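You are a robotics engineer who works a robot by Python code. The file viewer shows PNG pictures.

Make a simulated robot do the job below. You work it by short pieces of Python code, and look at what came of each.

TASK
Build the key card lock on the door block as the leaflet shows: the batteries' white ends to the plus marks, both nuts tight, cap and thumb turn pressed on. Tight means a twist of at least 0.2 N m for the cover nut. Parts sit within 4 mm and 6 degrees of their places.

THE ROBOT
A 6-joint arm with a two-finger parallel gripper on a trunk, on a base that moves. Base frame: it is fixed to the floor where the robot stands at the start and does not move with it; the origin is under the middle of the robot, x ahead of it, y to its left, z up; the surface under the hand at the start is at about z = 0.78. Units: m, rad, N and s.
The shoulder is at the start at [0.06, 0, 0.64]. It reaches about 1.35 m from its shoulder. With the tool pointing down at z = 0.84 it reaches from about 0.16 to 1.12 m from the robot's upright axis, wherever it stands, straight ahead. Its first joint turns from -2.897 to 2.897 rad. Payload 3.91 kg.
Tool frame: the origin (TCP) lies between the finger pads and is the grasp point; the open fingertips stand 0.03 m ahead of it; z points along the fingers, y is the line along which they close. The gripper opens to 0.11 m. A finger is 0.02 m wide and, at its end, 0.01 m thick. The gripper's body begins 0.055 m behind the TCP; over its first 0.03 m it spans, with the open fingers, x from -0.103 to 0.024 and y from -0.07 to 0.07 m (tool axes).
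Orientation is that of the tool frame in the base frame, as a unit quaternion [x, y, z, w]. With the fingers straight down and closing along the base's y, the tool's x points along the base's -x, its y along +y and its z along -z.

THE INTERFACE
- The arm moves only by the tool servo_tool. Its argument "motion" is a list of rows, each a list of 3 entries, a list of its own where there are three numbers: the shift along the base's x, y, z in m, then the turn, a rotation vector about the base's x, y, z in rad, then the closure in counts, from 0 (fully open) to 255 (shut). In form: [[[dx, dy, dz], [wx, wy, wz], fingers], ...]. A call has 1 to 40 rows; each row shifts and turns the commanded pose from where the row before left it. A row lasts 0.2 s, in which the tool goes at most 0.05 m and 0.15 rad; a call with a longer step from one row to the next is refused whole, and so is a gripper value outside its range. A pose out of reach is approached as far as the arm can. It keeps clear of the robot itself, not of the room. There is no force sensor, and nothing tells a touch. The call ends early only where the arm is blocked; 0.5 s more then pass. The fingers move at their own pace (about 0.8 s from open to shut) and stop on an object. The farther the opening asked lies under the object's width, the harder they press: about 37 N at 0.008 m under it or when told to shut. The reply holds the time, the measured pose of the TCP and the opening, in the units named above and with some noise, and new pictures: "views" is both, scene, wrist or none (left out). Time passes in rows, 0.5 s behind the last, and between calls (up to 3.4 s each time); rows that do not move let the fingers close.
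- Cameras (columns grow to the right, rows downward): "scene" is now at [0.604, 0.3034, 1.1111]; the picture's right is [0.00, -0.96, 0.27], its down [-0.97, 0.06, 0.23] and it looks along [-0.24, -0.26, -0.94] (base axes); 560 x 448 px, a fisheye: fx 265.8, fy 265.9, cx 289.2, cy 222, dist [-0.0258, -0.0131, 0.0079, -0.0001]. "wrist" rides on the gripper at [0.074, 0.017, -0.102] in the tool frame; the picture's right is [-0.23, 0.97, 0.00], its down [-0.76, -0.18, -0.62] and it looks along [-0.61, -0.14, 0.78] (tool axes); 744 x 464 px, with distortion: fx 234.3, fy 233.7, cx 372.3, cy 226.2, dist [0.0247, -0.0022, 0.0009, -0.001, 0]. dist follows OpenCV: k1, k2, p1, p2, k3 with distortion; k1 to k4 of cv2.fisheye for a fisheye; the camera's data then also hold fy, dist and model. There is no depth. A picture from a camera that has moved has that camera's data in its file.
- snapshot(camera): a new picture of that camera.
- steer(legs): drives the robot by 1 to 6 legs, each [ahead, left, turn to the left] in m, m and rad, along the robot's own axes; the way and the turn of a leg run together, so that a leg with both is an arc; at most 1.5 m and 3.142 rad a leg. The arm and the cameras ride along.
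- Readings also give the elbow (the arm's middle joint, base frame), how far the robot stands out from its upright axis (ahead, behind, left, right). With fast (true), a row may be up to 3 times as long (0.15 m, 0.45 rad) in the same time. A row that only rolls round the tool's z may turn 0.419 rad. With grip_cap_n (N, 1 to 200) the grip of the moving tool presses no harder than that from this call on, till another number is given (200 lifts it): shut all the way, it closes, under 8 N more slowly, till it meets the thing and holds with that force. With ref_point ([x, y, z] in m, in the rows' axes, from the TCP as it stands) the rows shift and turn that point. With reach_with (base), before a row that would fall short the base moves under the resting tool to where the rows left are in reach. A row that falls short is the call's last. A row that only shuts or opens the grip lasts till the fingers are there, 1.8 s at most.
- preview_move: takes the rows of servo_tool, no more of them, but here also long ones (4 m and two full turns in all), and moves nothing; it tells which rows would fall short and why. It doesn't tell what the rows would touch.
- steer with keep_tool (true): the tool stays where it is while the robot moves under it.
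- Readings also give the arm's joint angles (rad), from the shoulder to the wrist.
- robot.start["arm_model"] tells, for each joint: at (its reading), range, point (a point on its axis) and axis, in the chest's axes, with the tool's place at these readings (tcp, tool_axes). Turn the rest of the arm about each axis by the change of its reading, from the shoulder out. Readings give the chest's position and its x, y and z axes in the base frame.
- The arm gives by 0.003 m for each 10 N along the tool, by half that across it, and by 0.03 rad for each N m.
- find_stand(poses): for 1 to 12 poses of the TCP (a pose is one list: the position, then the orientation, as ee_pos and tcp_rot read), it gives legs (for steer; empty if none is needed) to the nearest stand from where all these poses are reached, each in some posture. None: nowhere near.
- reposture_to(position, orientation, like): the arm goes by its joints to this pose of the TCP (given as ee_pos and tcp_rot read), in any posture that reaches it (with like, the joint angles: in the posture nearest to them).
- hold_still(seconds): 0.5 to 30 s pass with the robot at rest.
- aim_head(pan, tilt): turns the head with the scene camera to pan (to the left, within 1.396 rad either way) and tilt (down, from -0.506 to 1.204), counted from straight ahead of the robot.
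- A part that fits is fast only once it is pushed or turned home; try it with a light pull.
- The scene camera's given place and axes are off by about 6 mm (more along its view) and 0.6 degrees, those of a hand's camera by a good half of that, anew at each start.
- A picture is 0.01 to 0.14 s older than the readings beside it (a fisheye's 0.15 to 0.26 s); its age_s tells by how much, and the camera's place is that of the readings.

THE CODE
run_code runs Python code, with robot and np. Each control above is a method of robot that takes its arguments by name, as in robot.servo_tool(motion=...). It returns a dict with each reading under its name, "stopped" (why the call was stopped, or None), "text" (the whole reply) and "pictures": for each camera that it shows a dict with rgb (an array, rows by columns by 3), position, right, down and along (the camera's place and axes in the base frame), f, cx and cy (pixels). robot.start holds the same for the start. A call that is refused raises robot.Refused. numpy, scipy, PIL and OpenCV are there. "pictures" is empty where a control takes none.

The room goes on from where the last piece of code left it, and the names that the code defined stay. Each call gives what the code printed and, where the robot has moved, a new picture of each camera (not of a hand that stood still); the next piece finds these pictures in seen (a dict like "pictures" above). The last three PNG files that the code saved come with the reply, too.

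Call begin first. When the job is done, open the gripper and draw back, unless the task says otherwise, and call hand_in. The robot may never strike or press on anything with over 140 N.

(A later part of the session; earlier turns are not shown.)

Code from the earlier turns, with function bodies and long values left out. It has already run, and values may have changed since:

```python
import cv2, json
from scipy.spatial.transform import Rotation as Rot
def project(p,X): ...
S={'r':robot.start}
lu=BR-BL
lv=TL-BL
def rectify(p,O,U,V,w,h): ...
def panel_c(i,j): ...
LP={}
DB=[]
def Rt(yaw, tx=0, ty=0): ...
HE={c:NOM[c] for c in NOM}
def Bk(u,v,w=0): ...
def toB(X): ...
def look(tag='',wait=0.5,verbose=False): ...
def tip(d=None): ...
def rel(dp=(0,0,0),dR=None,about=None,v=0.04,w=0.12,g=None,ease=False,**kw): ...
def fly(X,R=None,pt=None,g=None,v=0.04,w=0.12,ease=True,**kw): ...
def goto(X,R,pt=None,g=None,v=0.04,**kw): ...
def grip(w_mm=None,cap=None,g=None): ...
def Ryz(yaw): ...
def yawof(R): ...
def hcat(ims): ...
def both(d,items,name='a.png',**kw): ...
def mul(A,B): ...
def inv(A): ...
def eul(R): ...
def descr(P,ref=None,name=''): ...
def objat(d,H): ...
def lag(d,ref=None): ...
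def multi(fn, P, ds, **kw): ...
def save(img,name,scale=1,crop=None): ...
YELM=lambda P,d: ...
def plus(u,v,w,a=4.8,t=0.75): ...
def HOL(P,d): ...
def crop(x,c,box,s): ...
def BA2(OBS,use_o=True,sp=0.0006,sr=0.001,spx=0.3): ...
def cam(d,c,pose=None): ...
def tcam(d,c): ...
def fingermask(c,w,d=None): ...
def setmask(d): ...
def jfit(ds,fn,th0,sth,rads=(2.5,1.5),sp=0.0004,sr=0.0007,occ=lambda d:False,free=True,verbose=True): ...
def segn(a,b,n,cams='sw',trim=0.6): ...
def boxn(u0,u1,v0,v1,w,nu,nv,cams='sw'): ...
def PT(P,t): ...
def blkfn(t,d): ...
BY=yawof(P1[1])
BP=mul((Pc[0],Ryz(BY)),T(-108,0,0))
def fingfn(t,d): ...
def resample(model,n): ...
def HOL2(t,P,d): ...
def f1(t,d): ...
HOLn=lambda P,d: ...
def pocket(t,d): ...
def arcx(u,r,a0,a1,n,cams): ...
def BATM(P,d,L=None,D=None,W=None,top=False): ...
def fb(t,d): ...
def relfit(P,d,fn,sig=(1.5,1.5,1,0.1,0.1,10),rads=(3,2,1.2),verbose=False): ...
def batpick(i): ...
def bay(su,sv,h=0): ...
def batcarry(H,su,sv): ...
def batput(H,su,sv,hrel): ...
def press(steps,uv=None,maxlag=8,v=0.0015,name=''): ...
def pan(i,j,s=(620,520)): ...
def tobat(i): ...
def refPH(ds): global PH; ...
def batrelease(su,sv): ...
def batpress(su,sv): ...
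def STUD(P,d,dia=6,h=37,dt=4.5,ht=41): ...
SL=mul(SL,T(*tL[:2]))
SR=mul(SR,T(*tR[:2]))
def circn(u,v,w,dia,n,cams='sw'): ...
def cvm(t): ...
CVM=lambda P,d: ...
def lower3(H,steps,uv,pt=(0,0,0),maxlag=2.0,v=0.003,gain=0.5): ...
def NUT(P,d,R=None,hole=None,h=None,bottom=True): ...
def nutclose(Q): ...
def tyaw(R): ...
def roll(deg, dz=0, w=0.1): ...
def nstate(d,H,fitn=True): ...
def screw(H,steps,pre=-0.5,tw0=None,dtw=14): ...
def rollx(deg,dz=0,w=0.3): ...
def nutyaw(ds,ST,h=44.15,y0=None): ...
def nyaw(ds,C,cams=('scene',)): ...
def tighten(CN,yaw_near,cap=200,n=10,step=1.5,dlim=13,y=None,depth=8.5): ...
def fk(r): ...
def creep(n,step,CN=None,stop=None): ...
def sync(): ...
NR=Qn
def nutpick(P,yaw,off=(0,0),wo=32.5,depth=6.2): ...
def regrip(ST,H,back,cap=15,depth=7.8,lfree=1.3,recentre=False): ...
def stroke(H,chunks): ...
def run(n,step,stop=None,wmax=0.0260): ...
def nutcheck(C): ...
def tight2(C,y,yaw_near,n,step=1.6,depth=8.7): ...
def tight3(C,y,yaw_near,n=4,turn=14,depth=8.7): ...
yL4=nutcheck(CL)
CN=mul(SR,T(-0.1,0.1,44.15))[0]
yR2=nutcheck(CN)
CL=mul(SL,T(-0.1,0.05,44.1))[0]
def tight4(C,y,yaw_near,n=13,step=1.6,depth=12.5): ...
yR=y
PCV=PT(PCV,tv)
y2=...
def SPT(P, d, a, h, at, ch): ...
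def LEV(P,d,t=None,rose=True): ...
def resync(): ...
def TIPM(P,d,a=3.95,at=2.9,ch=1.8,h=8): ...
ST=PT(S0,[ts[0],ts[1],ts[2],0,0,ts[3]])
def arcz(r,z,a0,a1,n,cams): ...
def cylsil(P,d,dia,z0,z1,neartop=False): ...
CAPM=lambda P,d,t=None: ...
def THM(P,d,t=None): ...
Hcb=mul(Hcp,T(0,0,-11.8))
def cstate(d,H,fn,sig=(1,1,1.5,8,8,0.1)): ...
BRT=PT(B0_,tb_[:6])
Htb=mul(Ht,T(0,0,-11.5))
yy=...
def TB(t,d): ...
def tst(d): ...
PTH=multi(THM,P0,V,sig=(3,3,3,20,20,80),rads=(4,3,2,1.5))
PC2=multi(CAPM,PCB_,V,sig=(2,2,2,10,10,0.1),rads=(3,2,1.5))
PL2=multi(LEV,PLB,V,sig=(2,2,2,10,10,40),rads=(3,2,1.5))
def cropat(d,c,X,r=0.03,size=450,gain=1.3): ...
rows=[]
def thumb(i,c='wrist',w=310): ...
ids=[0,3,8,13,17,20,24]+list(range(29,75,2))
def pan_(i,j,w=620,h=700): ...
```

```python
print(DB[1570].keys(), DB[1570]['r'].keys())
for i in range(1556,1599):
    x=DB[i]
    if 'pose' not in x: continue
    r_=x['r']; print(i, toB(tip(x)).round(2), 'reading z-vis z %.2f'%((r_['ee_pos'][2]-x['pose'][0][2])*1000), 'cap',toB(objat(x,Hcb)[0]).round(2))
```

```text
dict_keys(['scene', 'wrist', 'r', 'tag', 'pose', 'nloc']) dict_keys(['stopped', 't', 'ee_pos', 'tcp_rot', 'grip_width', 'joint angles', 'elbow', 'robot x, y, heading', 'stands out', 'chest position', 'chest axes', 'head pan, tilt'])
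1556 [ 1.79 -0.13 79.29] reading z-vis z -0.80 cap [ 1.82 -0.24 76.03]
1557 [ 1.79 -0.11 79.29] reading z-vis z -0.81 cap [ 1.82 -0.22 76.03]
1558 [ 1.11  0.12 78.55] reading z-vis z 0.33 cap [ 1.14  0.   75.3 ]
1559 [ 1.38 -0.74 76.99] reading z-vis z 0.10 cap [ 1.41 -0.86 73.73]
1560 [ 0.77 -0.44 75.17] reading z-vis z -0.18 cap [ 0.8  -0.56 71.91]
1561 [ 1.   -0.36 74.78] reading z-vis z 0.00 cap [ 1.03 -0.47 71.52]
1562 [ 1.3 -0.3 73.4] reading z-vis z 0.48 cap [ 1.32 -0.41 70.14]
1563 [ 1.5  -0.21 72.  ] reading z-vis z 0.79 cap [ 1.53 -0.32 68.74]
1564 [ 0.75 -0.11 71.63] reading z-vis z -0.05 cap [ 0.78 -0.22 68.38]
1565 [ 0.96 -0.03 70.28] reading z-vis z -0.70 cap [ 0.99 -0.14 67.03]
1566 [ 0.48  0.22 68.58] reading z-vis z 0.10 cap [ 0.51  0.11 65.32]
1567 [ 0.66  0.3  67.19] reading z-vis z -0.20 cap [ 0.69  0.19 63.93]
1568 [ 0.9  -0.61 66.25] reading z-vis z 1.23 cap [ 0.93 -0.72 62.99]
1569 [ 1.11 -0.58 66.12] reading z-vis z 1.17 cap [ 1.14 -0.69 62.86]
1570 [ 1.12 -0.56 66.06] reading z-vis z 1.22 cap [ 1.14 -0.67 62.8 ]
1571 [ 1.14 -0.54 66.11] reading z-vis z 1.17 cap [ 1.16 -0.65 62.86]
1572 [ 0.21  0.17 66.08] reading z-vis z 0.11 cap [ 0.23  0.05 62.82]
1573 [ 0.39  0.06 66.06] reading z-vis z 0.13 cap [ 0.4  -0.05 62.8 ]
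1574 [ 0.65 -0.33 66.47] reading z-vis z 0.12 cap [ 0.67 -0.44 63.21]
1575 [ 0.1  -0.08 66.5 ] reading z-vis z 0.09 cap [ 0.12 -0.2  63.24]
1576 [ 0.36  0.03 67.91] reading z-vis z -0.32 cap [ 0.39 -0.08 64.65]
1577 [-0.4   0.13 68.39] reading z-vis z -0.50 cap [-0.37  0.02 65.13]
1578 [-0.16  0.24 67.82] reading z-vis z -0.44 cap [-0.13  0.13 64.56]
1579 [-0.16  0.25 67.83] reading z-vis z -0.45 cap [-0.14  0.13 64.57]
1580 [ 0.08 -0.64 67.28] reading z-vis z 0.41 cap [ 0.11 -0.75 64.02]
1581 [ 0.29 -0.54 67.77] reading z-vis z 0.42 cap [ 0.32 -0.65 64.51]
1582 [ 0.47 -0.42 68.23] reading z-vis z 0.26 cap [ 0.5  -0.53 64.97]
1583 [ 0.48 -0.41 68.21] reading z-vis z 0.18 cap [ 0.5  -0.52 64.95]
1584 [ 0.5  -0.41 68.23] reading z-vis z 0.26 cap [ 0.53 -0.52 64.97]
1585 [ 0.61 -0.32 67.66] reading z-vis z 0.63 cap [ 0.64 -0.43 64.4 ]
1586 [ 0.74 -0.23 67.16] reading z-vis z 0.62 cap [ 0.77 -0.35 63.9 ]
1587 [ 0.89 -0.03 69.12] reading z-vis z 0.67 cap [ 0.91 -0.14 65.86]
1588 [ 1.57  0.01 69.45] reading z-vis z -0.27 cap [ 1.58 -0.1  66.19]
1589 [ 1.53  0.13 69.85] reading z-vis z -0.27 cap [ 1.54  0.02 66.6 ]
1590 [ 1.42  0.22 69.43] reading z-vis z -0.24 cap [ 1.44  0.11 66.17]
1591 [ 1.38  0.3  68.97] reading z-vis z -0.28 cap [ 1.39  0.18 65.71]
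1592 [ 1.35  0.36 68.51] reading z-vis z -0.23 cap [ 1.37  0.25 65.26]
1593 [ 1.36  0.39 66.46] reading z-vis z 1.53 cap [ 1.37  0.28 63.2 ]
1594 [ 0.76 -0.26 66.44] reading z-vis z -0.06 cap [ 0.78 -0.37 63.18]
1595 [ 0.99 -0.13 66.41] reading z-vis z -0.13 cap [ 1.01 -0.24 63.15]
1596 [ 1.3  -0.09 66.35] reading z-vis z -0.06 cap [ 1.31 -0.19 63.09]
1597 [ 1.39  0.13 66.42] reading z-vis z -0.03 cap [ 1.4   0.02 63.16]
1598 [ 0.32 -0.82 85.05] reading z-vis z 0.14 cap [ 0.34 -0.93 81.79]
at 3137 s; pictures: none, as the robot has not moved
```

```python
for i in range(1632,1673):
    x=DB[i]
    if 'pose' not in x: continue
    r_=x['r']; P=objat(x,Htb); print(i, r_['t'], 'thumb',toB(P[0]).round(2),'rot',eul(mul(inv(BP),P)[1]), r_['grip_width'])
print(BRT, ST if 'ST' in globals() else None)
```

```text
1632 3084.2 thumb [65.85  0.24 38.81] rot [-2.1  2.9  2.4] 0.0087
1633 3085.1 thumb [65.1   0.31 38.47] rot [-2.1  2.8  2.4] 0.0087
1634 3086.3 thumb [64.63  0.39 36.89] rot [-2.3  2.9  2.5] 0.0087
1635 3087.3 thumb [65.91  0.45 36.56] rot [-2.1  2.9  2.5] 0.0087
1636 3088.3 thumb [66.17  0.51 35.21] rot [-2.2  2.9  2.5] 0.0087
1637 3089.0 thumb [66.17  0.52 35.22] rot [-2.2  2.9  2.5] 0.0087
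1638 3090.0 thumb [65.44  0.57 33.87] rot [-2.3  2.9  2.4] 0.0087
1639 3090.7 thumb [65.44  0.58 33.88] rot [-2.3  2.8  2.5] 0.0087
1640 3091.7 thumb [65.73 -0.38 32.52] rot [-2.6  2.9  2.4] 0.0087
1641 3092.6 thumb [65.01  0.66 31.17] rot [-2.   3.   2.6] 0.0087
1642 3093.6 thumb [64.29  0.71 29.81] rot [-1.8  3.1  2.6] 0.0087
1643 3094.6 thumb [64.95  0.81 29.53] rot [-0.9  0.9  2.6] 0.0087
1644 3095.4 thumb [65.15  0.84 29.5 ] rot [-1.2  3.3  2.6] 0.0087
1645 3096.3 thumb [64.89  0.86 29.43] rot [-0.9  1.8  2.6] 0.0087
1646 3097.2 thumb [65.19  0.88 29.38] rot [-0.2  4.7  2.6] 0.0087
1647 3098.0 thumb [64.94  0.88 29.36] rot [-0.3  3.1  2.5] 0.0087
1648 3098.8 thumb [64.78  0.86 29.32] rot [-0.1  2.4  2.5] 0.0087
1649 3099.6 thumb [64.68  0.86 29.29] rot [0.3 2.5 2.5] 0.0087
1650 3101.7 thumb [64.64  0.9  29.34] rot [-0.3  3.4  2.5] 0.0087
1651 3102.9 thumb [64.51  0.46 29.45] rot [2.1 2.1 2.4] 0.0087
1652 3103.7 thumb [64.53  0.65 29.51] rot [-0.4  2.7  2.7] 0.0087
1653 3104.8 thumb [63.94  0.75 29.52] rot [-1.5  0.7  2.5] 0.0087
1654 3105.9 thumb [64.2   0.8  31.17] rot [-1.8  3.   2.6] 0.0087
1655 3107.0 thumb [63.98  0.88 29.53] rot [-1.9  1.2  2.5] 0.0087
1656 3107.8 thumb [63.98  0.87 29.53] rot [-1.8  1.2  2.5] 0.0087
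1657 3108.7 thumb [63.85  0.87 29.45] rot [-1.5 -0.   2.5] 0.0087
1658 3109.6 thumb [64.17  0.9  29.37] rot [-0.5  3.9  2.6] 0.0087
1659 3110.7 thumb [64.43  0.89 29.3 ] rot [-0.2  5.8  2.5] 0.0087
1660 3111.2 thumb [64.43  0.9  29.3 ] rot [-0.3  5.7  2.5] 0.0087
1661 3112.3 thumb [64.71  0.39 29.28] rot [3.7 7.5 2.5] 0.0087
1662 3113.1 thumb [64.45  0.54 29.21] rot [2.4 5.6 2.6] 0.0087
1663 3113.9 thumb [64.65  0.65 29.19] rot [2.1 6.2 2.5] 0.0087
1664 3114.8 thumb [64.74  0.67 29.17] rot [3.2 7.8 2.7] 0.0087
1665 3116.3 thumb [64.86  0.68 29.17] rot [3.3 7.9 2.6] 0.0087
1666 3117.4 thumb [64.71  0.81 29.18] rot [1.9 5.8 2.4] 0.0087
1667 3118.4 thumb [64.95  0.86 29.21] rot [0.8 7.6 2.5] 0.0087
1668 3119.6 thumb [64.7   0.42 29.28] rot [3.4 4.6 2.4] 0.0087
1669 3120.8 thumb [64.77  1.06 29.33] rot [-3.1  5.1  2.4] 0.0087
1670 3121.9 thumb [64.43  1.   29.4 ] rot [-2.5  1.8  2.4] 0.0087
1671 3123.3 thumb [64.93 -0.38 29.49] rot [-0.3  3.4  2.5] 0.0087
1672 3124.9 thumb [65.19 -0.35 29.16] rot [-1.7  2.5  2.5] 0.022
(array([0.4573, 0.3376, 0.9088]), Rotation.from_matrix(array([[ 0.1566,  0.9876, -0.0137],
                            [-0.9877,  0.1565, -0.0065],
                            [-0.0043,  0.0145,  0.9999]]))) (array([0.4469, 0.4013, 0.9381]), Rotation.from_matrix(array([[ 0.1416,  0.9899,  0.    ],
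                            [-0.9899,  0.1416, -0.    ],
                            [-0.    ,  0.    ,  1.    ]])))
at 3137 s; pictures: none, as the robot has not moved
```

```python
fly(Bk(1.3,0.1,112),Rt(BY),v=0.02)
print(grip(g=255,cap=30))
d=goto(Bk(1.3,0.1,81),Rt(BY),it=3,v=0.01,tol=0.0006)
print(lag(d))
d,l_=press([2,2,1.5,1.5,1.5,1.5,1.5,1.5,1.5,1.5,1.5,1.5,1.5],maxlag=11.3)
robot.hold_still(seconds=1.5); d=look(); print(toB(tip(d)).round(2),lag(d)[0].round(1),d['r']['grip_width'])
dpress=d
for i in range(10):
    l=lag(S['d'])[0][2]
    if l>-1.8: break
    rel([0,0,min(0.003,(-l-1.0)/1000)],v=0.002); d=look(); print('up',toB(tip(d)).round(2),lag(d)[0].round(1))
rel([0,0,0.006],v=0.003); rel([0,0,0.028],v=0.012,ease=True); d=look(); print(toB(tip(d)).round(1))
```

```text
0.0001
it 1 err mm [ 0.19 -0.3   0.1 ] mrad [1.8 4.2 1.6] cmd-meas [0.3 1.2 0.3] nloc -1 w 0.0001
(array([-1.1189,  0.5551,  0.2803]), array([ 3.9106, -2.4541, -1.5663]))
 tip [ 0.8  -0.67 79.65] lag [-0.3  1.5 -0.3] [ 4. -2. -1.]
 tip [ 1.24 -0.45 77.63] lag [-0.7  1.2 -0.2] [ 4. -2. -1.]
 tip [ 1.37 -0.36 77.59] lag [-0.9  1.2 -1.7] [ 3. -3. -2.]
 tip [ 1.38 -0.33 77.57] lag [-0.9  1.1 -3.2] [ 4. -3. -2.]
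 tip [ 1.5  -0.25 77.48] lag [-1.   1.  -4.6] [ 3. -4. -2.]
 tip [ 0.92 -0.13 77.47] lag [-0.4  0.9 -6.1] [ 2. -3. -1.]
 tip [ 0.56 -0.04 77.41] lag [-0.1  0.8 -7.5] [ 2. -3. -1.]
 tip [ 1.1   0.06 77.37] lag [-0.6  0.7 -9. ] [ 2. -4. -1.]
 tip [ 0.82  0.09 77.37] lag [ -0.3   0.7 -10.5] [ 2. -4. -1.]
 tip [ 0.66  0.19 77.31] lag [ -0.2   0.6 -11.9] [ 1. -5. -2.]
[ 0.67  0.2  77.32] [ -0.2   0.6 -11.9] 0.0001
up [ 1.21 -0.16 77.37] [-0.7  0.9 -9. ]
up [ 1.04  0.09 77.47] [-0.5  0.7 -6.1]
up [ 1.42  0.23 77.55] [-0.9  0.6 -3.2]
up [ 1.43  0.25 77.59] [-0.9  0.5 -1. ]
[  1.4  -1.7 111.7]
at 3165 s; pictures: scene, wrist
```

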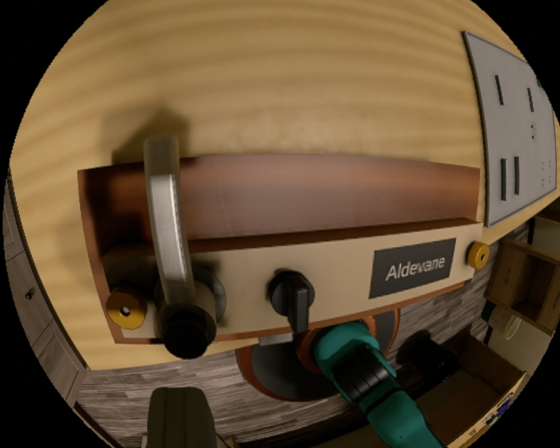

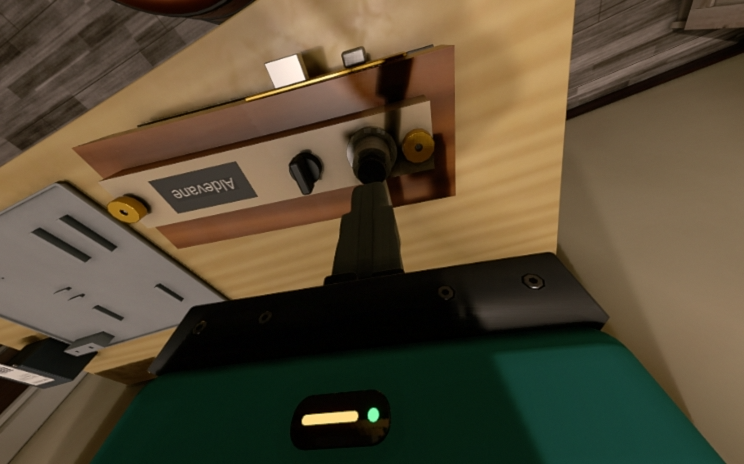

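```python
Rx_=Rt(BY-80)
fly(Bk(64.5,0,108),Rx_,v=0.02,w=0.1)
d=look(); print(toB(tip(d)).round(1),yawof(d['pose'][1]),d['r']['joint angles'])
d=goto(Bk(64.5,0,66),Rx_,it=3,v=0.012,tol=0.0006)
print(lag(d))
both(d,[(THM(PTH,d),PTH,(0,255,0))],'a.png',pad=70)
```

```text
[ 63.8  -1.1 109.5] 19.0487079286839 [-0.709, -0.129, 0.0, 1.822, 0.002, 1.445, 1.948]
it 1 err mm [-0.5   0.53  0.51] mrad [ 3.5 -0.1  3.2] cmd-meas [ 0.9 -0.4 -1. ] nloc -1 w 0.0001
(array([ 0.585 ,  0.7979, -1.0226]), array([-0.6156, -3.4771, -3.1901]))
at 3174 s; pictures: scene, wrist, a.png
```

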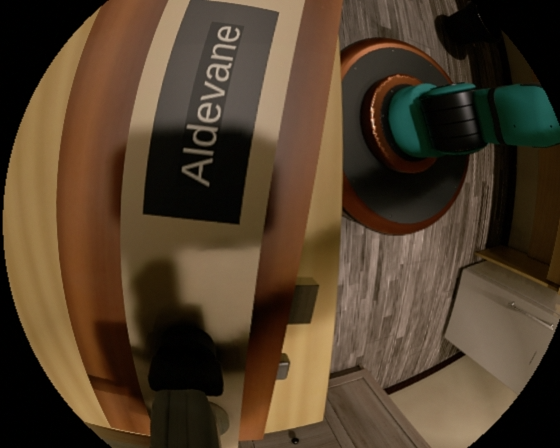

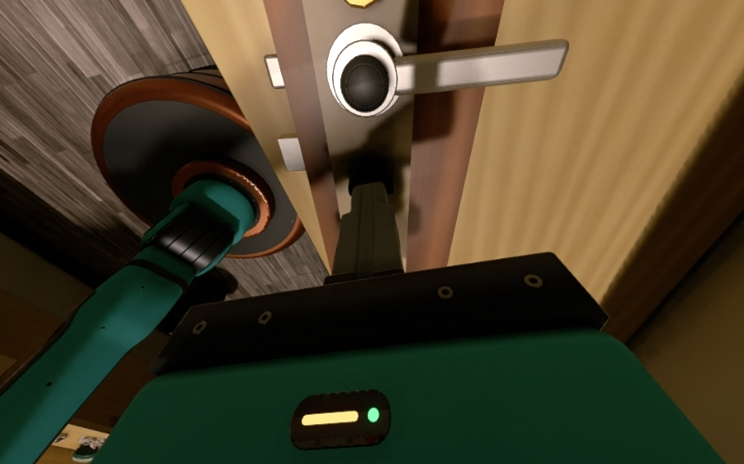

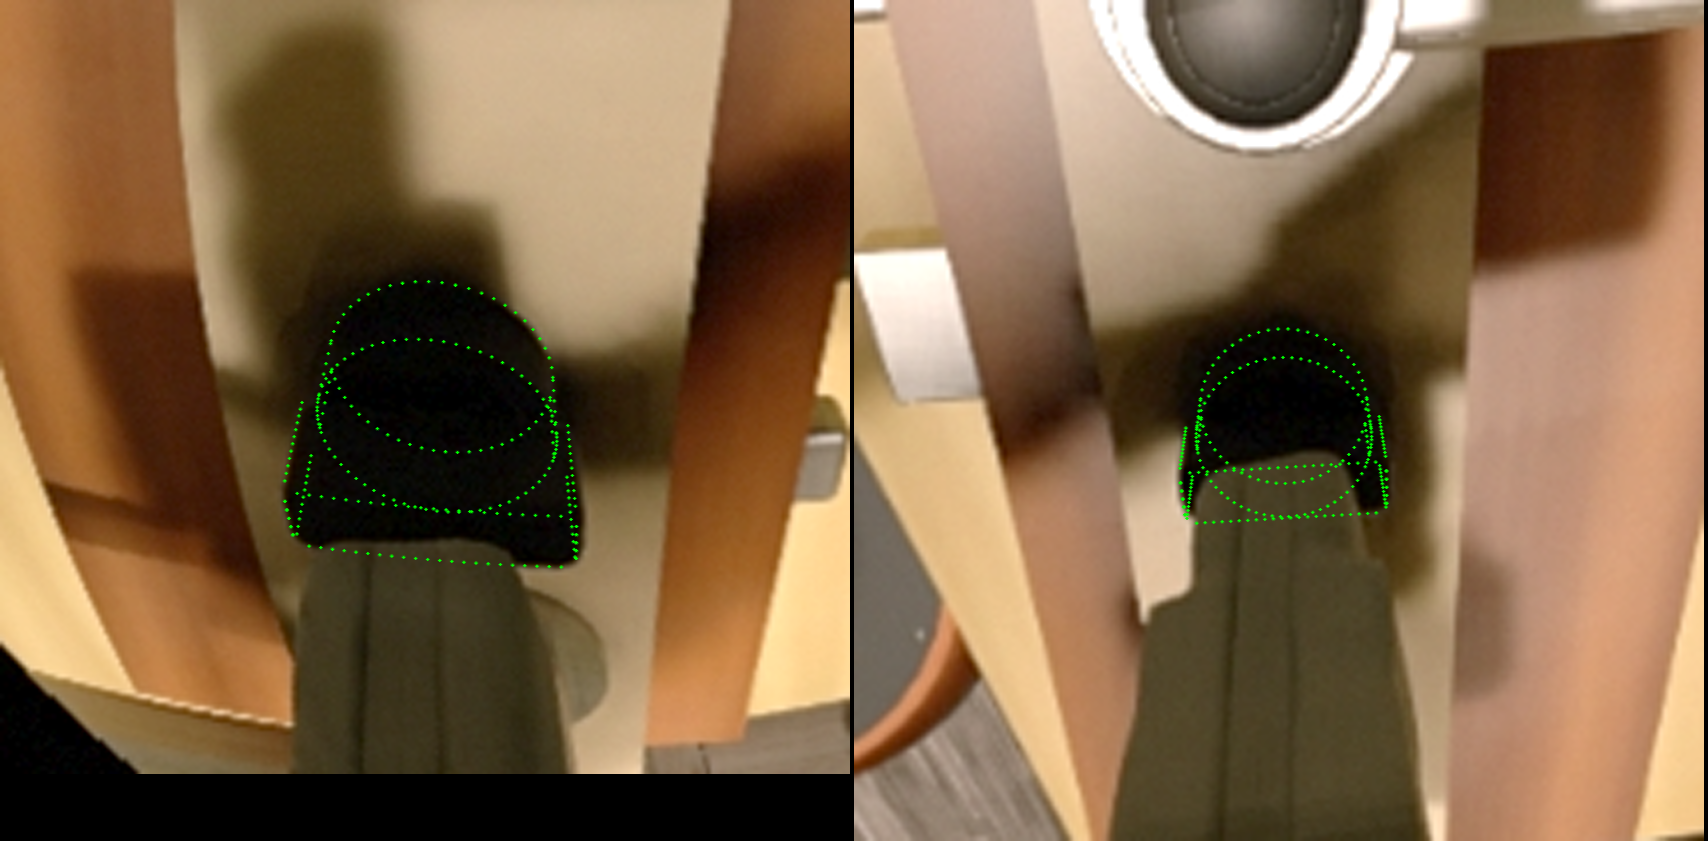

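```python
d,l_=press([2.5,2,1.5,1.5,1.5,1.5,1.5,1.5,1.5,1.5,1.5,1.5,1.5,1.5],maxlag=12.0)
robot.hold_still(seconds=1.5); d=look(); print(toB(tip(d)).round(2),lag(d)[0].round(1),d['r']['grip_width'])
dpress2=d
for i in range(10):
    l=lag(S['d'])[0][2]
    if l>-1.8: break
    rel([0,0,min(0.003,(-l-1.0)/1000)],v=0.002); d=look(); print('up',toB(tip(d)).round(2),lag(d)[0].round(1))
rel([0,0,0.006],v=0.003); rel([0,0,0.040],v=0.012,ease=True); d=look(); print(toB(tip(d)).round(1))
```

```text
tip [64.29 -0.18 64.85] lag [ 0.2  0.6 -1.9] [-1. -3. -3.]
 tip [64.25  0.16 62.25] lag [ 0.2  0.2 -1.3] [-1. -3. -3.]
 tip [63.68  0.22 60.93] lag [ 0.8  0.2 -1.5] [-1. -3. -3.]
 tip [63.79 -0.27 59.03] lag [ 0.7  0.7 -1. ] [-1. -3. -3.]
 tip [64.33 -0.17 58.95] lag [ 0.2  0.6 -2.5] [-0. -4. -4.]
 tip [63.91 -0.2  58.9 ] lag [ 0.6  0.6 -3.9] [-0. -4. -3.]
 tip [64.17 -0.38 58.8 ] lag [ 0.3  0.8 -5.3] [-1. -4. -3.]
 tip [63.95 -0.34 58.77] lag [ 0.5  0.7 -6.8] [-1. -4. -3.]
 tip [63.85 -0.33 58.69] lag [ 0.6  0.7 -8.2] [-2. -4. -3.]
 tip [64.43 -0.21 58.63] lag [ 0.1  0.6 -9.6] [-3. -7. -4.]
 tip [65.09 -0.05 58.61] lag [ -0.6   0.4 -11.1] [-2. -9. -4.]
 tip [65.04 -0.08 58.59] lag [ -0.6   0.5 -12.6] [-3. -9. -4.]
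 tip [65.03 -0.13 58.54] lag [ -0.5   0.5 -14.1] [-5. -8. -4.]
[64.99 -0.17 58.53] [ -0.5   0.6 -14. ] 0.0001
up [65.01 -0.02 58.57] [ -0.5   0.4 -11.1]
up [64.8  -0.46 58.67] [-0.3  0.9 -8.2]
up [65.16 -0.02 58.78] [-0.7  0.4 -5.3]
up [65.21  0.33 58.93] [-0.7  0.1 -2.4]
up [64.65  0.38 58.99] [-0.2  0.  -1.1]
[ 63.8   0.1 104.9]
at 3198 s; pictures: scene, wrist
```

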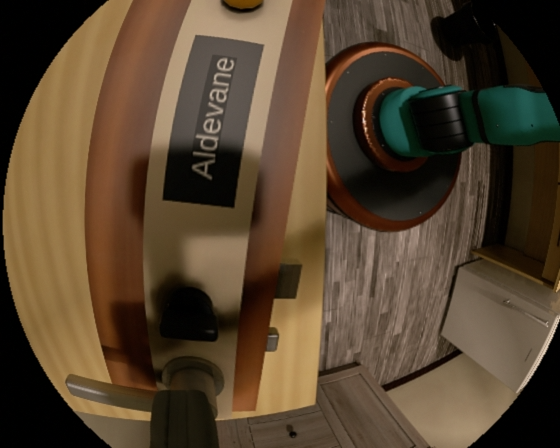

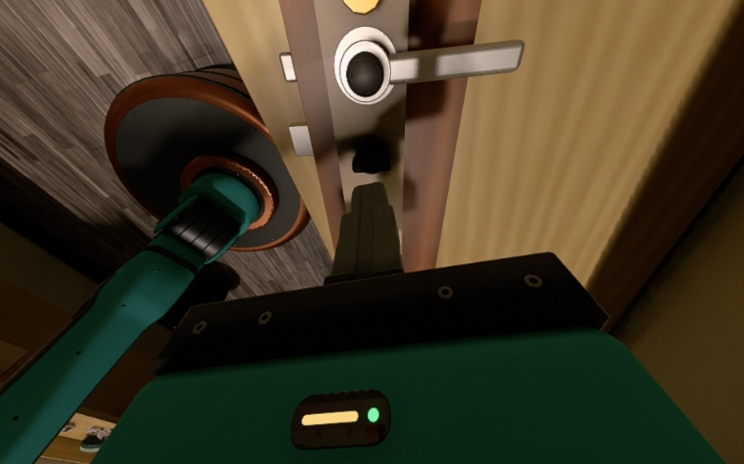

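```python
rel([0,0,0.008],v=0.01); print(grip(80,cap=200))
VF=[look()]
fly(Bk(40,0,112),Rt(BY-40),v=0.02,w=0.1); VF.append(look())
fly(Bk(40,25,112),Rt(BY),v=0.02,w=0.1); VF.append(look())
fly(Bk(0,-25,112),Rt(BY),v=0.02); VF.append(look())
fly(Bk(80,-25,112),Rt(BY),v=0.02); VF.append(look())
PTH=multi(THM,PTH,VF,sig=(3,3,3,20,20,80),rads=(4,3,2,1.5)); descr(PTH,BP,'thumb')
PC2=multi(CAPM,PC2,VF,sig=(2,2,2,10,10,0.1),rads=(3,2,1.5)); descr(PC2,BP,'cap')
PL2=multi(LEV,PL2,VF,sig=(2,2,2,10,10,40),rads=(3,2,1.5)); descr(PL2,BP,'lever')
descr(PCV,BP,'cover before'); print(toB(SL[0]),toB(SR[0]))
d=VF[2]; both(d,[(THM(PTH,d),PTH,(0,255,0)),(CAPM(PC2,d),PC2,(255,0,0)),(LEV(PL2,d),PL2,(0,255,255))],'a.png')
```

```text
0.0793
fit n 1034 med 0.2 inl 0.86 dx [ 0.38  0.58  0.11  8.51 -0.8  -8.93] sd [0.02 0.03 0.06 3.4  2.38 3.6 ]
thumb pos mm [64.89  0.19 41.14] rot mrad [2.1 4.4 0.6]
fit n 636 med 0.2 inl 0.89 dx [-0.1  -0.03  0.07  0.49  6.57  0.  ] sd [0.05 0.05 0.05 6.59 6.16 0.1 ]
cap pos mm [ 1.42  0.13 75.07] rot mrad [-3.8 12.9 -0. ]
fit n 1600 med 0.27 inl 0.85 dx [ 0.32 -0.04 -0.02  4.53 -2.91 10.67] sd [0.03 0.03 0.06 1.2  2.16 0.64]
lever pos mm [ 1.21 -0.04 62.74] rot mrad [-1.5 -1.  31.8]
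cover before pos mm [-0.52 -0.42 29.17] rot mrad [1.  0.1 1.8]
[-39.8808  -0.0155   0.    ] [255.6556  -0.       0.    ]
at 3213 s; pictures: scene, wrist, a.png
```

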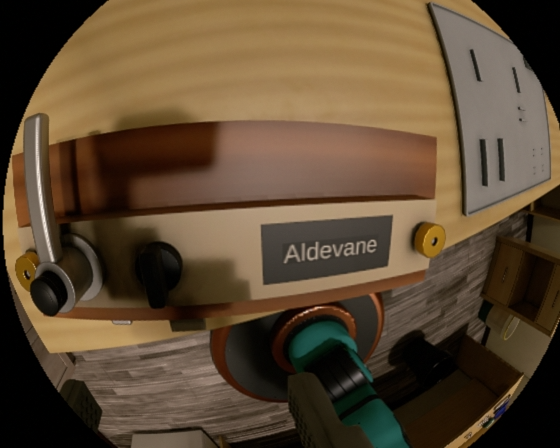

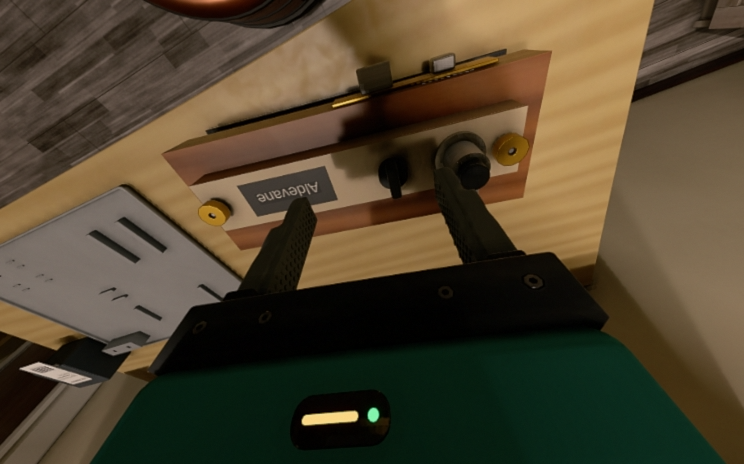

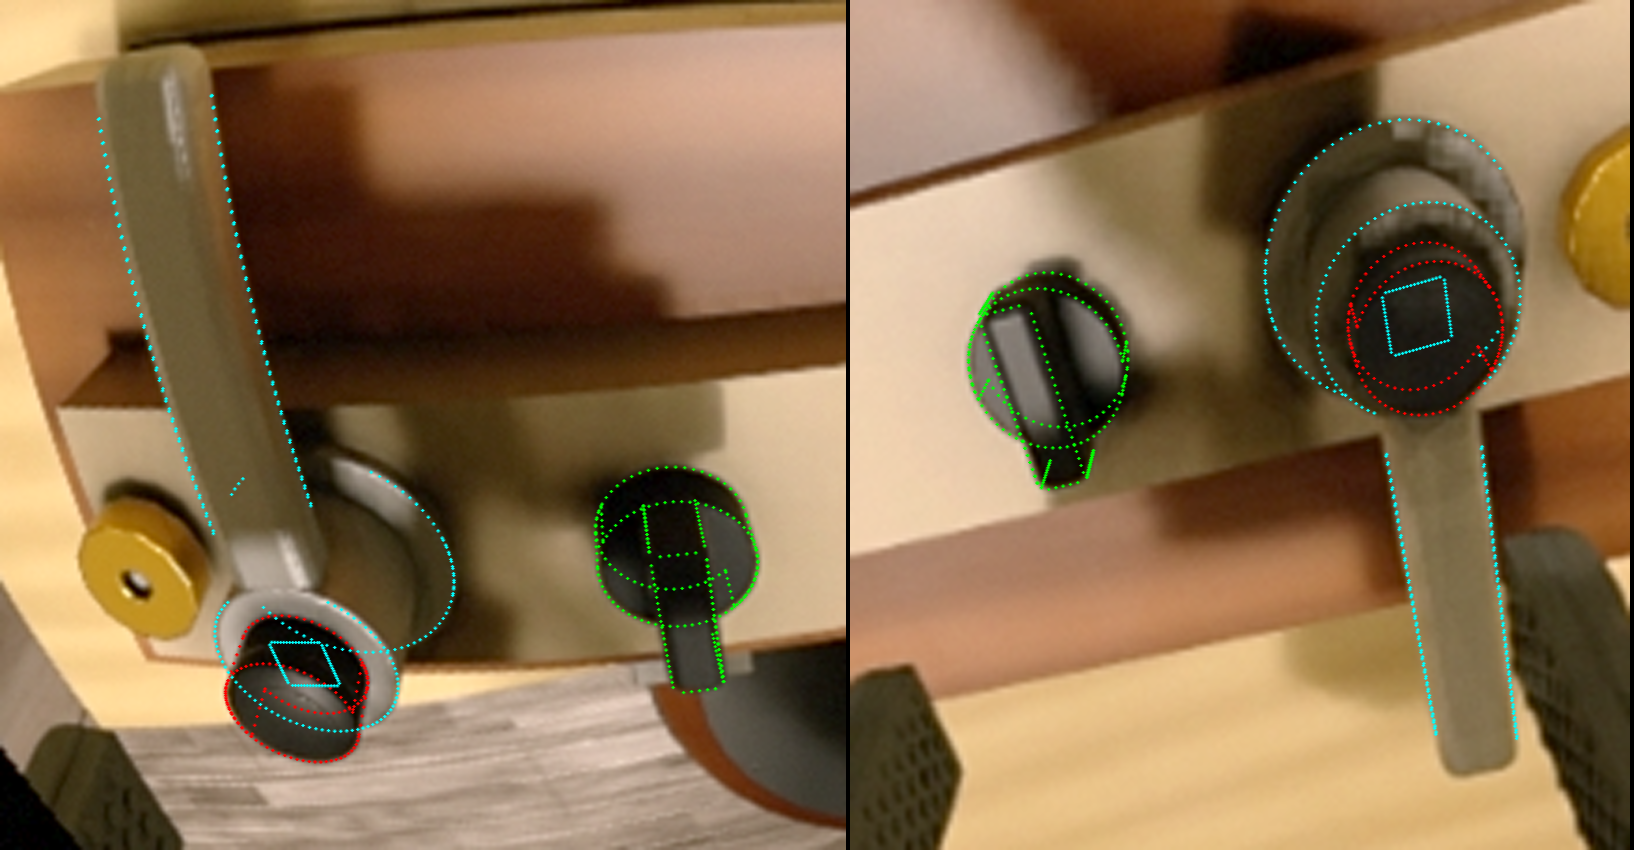

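```python
print('yL4',yL4,'yR',yR,yR2,y2,yy); print(toB(CL),toB(CN) if np.size(CN)==3 else CN, NR if 'NR' in globals() else '')
print('left now',[nyaw([x],CL) for x in VF[1:4]])
dA_=look(); robot.hold_still(seconds=20); dB_=look()
for x in (dA_,dB_):
    descr(multi(LEV,PL2,[x],sig=(.5,.5,.5,5,5,40),rads=(3,2,1.5),verbose=False),BP,'lever')
    descr(multi(THM,PTH,[x],sig=(.5,.5,.5,5,5,80),rads=(3,2,1.5),verbose=False),BP,'thumb')
```

```text
yL4 8.9 yR 14.5 3.5 15.5 0
[-39.9808   0.0345  44.1   ] [255.5556   0.1     44.15  ] (array([0.4866, 0.1498, 0.9121]), Rotation.from_matrix(array([[ 0.0816,  0.9967, -0.0001],
                            [-0.9967,  0.0816, -0.    ],
                            [-0.    ,  0.0001,  1.    ]])))
left now [(np.float64(14.4), 0.08), (np.float64(15.6), 0.1), (np.float64(14.9), 0.14)]
lever pos mm [ 1.01  0.26 62.2 ] rot mrad [-4.2 -0.1 34.6]
thumb pos mm [64.82  0.15 40.95] rot mrad [ 3.6  2.3 -3.3]
lever pos mm [ 1.01  0.25 62.18] rot mrad [-4.2 -0.  34.8]
thumb pos mm [64.83  0.15 40.97] rot mrad [ 3.4  2.6 -2.7]
at 3234 s; pictures: scene, wrist
```

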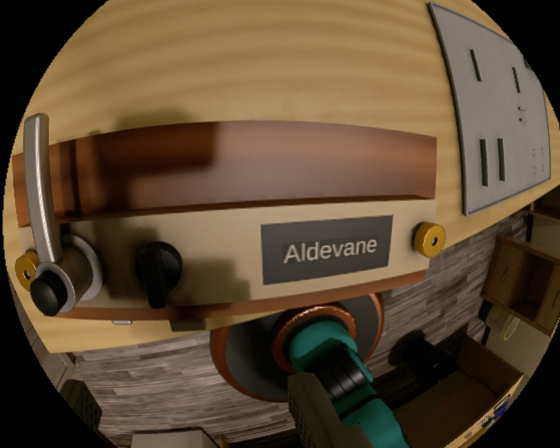

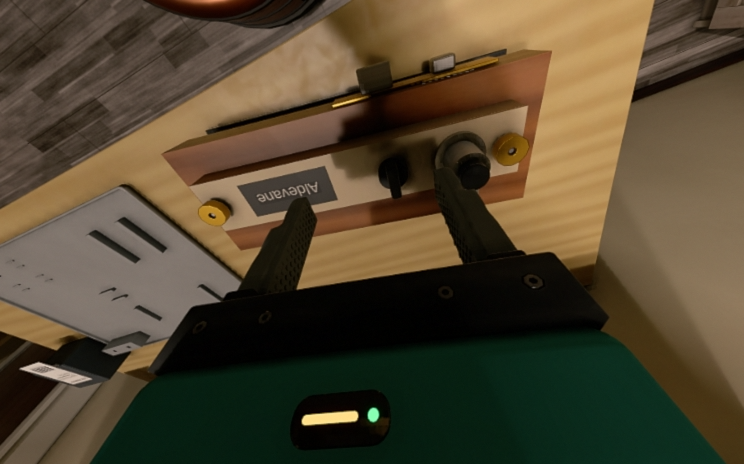

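```python
fly(Bk(235,-10,112),Rt(BY),v=0.03); VR=[look()]
fly(Bk(255,0,100),Rt(BY),v=0.02); VR.append(look())
fly(Bk(255,10,100),Rt(BY-30),v=0.02); VR.append(look())
print('right now',[nyaw([x],CN) for x in VR])
for nm,C_ in (('L',CL),('R',CN)):
    out_=[]
    for i in range(1330,len(DB)):
        x=DB[i]
        if 'pose' not in x: continue
        t_=tip(x); dh=np.linalg.norm((t_-C_)[:2]); dz_=t_[2]-C_[2]
        if dh<0.05 and 0.012<dz_<0.08 and x['r']['grip_width']>0.03:
            try: a_,q_=nyaw([x],C_)
            except Exception as e: continue
            if q_>=0.09: out_.append((i,int(x['r']['t']),float(a_),q_))
    print(nm,out_)
```

```text
right now [(np.float64(15.4), 0.12), (np.float64(17.8), 0.1), (np.float64(16.0), 0.11)]
L [(1393, 2611, 19.3, 0.1), (1396, 2631, 19.0, 0.16), (1397, 2632, 19.0, 0.15), (1401, 2640, 17.9, 0.14), (1460, 2737, 14.6, 0.09), (1483, 2832, 12.9, 0.09), (1484, 2833, 10.5, 0.1), (1485, 2834, 10.5, 0.12), (1488, 2837, 14.2, 0.1), (1489, 2838, 13.9, 0.1), (1490, 2839, 14.1, 0.09), (1491, 2840, 13.5, 0.11), (1499, 2849, 14.3, 0.09), (1500, 2850, 14.3, 0.11), (1501, 2851, 14.6, 0.1), (1502, 2852, 12.6, 0.13), (1503, 2854, 13.3, 0.12), (1505, 2856, 12.1, 0.12), (1506, 2857, 13.3, 0.13), (1507, 2858, 13.4, 0.13), (1517, 2871, 14.5, 0.12), (1520, 2879, 14.4, 0.11), (1521, 2882, 14.3, 0.12), (1522, 2882, 14.4, 0.11), (1722, 3210, 14.9, 0.14)]
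R [(1726, 3237, 15.4, 0.12), (1727, 3239, 17.8, 0.1), (1728, 3242, 16.0, 0.11)]
at 3243 s; pictures: scene, wrist
```

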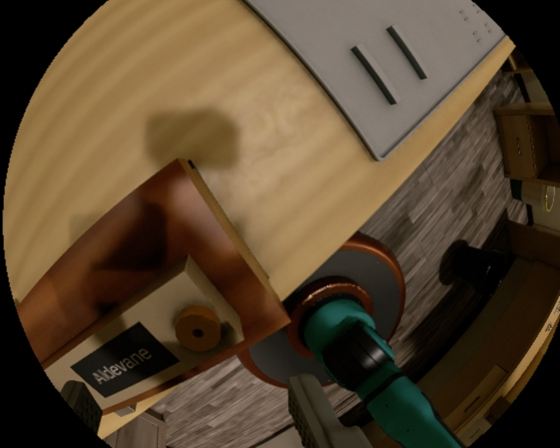

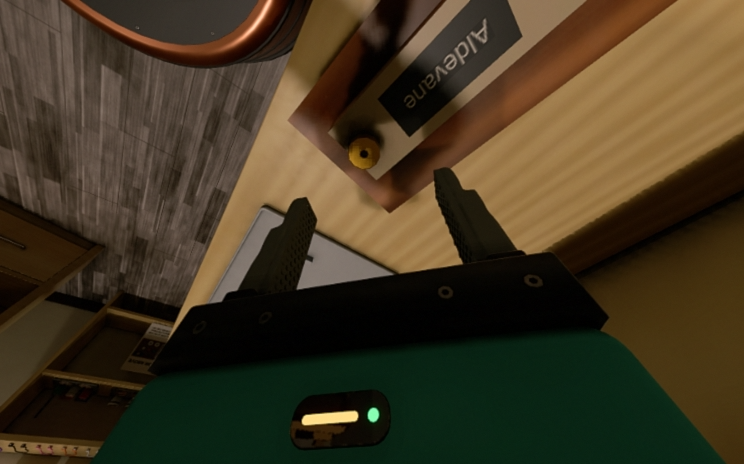

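```python
out_=[]
for i in range(1000,len(DB)):
    x=DB[i]
    if 'pose' not in x: continue
    t_=tip(x); dh=np.linalg.norm((t_-CN)[:2]); dz_=t_[2]-CN[2]
    if dh<0.06 and 0.004<dz_<0.09 and x['r']['grip_width']>0.03:
        try: a_,q_=nyaw([x],CN)
        except Exception as e: continue
        out_.append((i,int(x['r']['t']),float(a_),q_))
print(out_[-16:])
last_grip=[(i,int(x['r']['t'])) for i,x in enumerate(DB) if i>1000 and 'pose' in x and np.linalg.norm((tip(x)-CN)[:2])<0.01 and tip(x)[2]-CN[2]<0.0]
print(last_grip[-3:])
for nm,C_,vs_ in (('L',CL,VF[1:4]),('R',CN,VR)):
    y_=nyaw(vs_,C_)[0]; Q_=multi(NUT,(C_,Ryz(y_)),vs_,sig=(0.5,0.5,0.8,5,5,30),rads=(2,1.2),verbose=False); print(nm,y_,toB(Q_[0]).round(2))
```

```text
[(1223, 2357, 5.3, 0.11), (1250, 2390, 23.6, 0.07), (1251, 2392, 24.3, 0.1), (1313, 2487, 23.9, 0.15), (1314, 2488, 23.7, 0.14), (1317, 2493, 23.8, 0.13), (1318, 2495, 25.3, 0.14), (1337, 2521, 17.8, 0.14), (1338, 2523, 19.0, 0.13), (1362, 2555, 15.6, 0.11), (1363, 2557, 15.4, 0.13), (1387, 2586, 15.2, 0.11), (1388, 2588, 14.0, 0.13), (1726, 3237, 15.4, 0.12), (1727, 3239, 17.8, 0.1), (1728, 3242, 16.0, 0.11)]
[(1384, 2581), (1385, 2582), (1386, 2583)]
L 15.1 [-39.82   0.14  43.87]
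R 16.4 [255.55   0.05  44.05]
at 3243 s; pictures: none, as the robot has not moved
```

```python
fly(Bk(200,0,150),Rt(BY),v=0.03,w=0.1); print(grip(g=0,cap=200))
fly(Bk(130,-40,190),Rt(BY),v=0.03); dE=look()
r0=robot.start; p_s=np.array(r0['ee_pos']); print(p_s, toB(p_s), yawof(Rot.from_quat(r0['tcp_rot'])))
save(hcat([cropat(dE,'scene',Bk(110,0,20),0.17,800,1.1),cropat(dE,'wrist',Bk(110,-20,10),0.2,800,1.1)]),'a.png')
fly(Bk(170,-40,260),Rt(BY),v=0.03); dF=look(); print(dF['r']['ee_pos'],dF['r']['grip_width'],dF['r']['stopped'])
```

```text
0.1101
[0.5179 0.3299 1.0772] [ 82.458   58.8792 209.2871] 90.00011459155903
[0.4336, 0.2278, 1.1585] 0.1101 None
at 3251 s; pictures: scene, wrist, a.png
```

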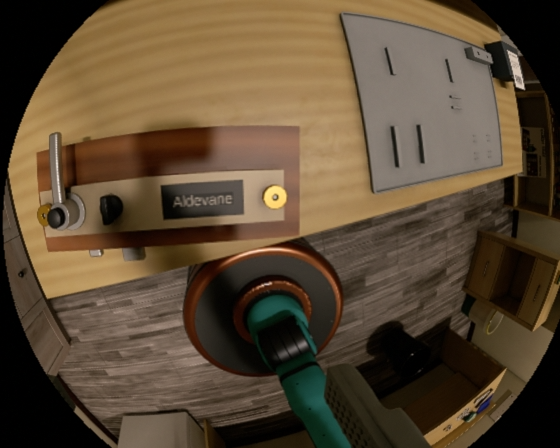

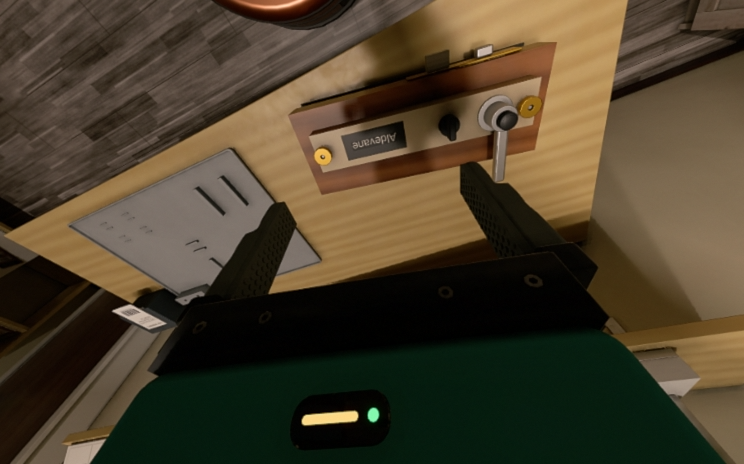

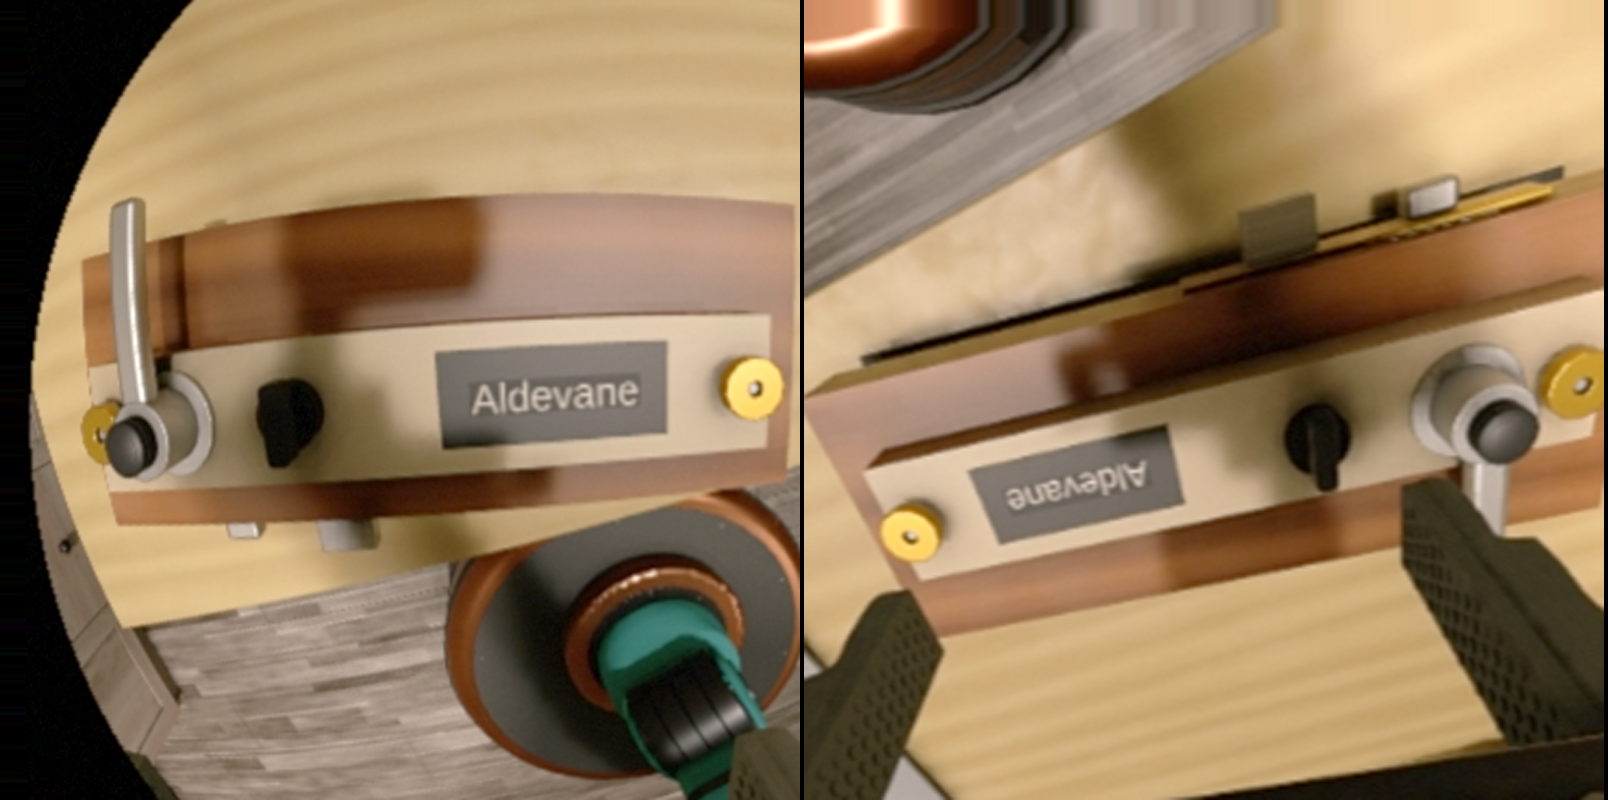

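Request:
hand_in()

```text
Handed in.
```

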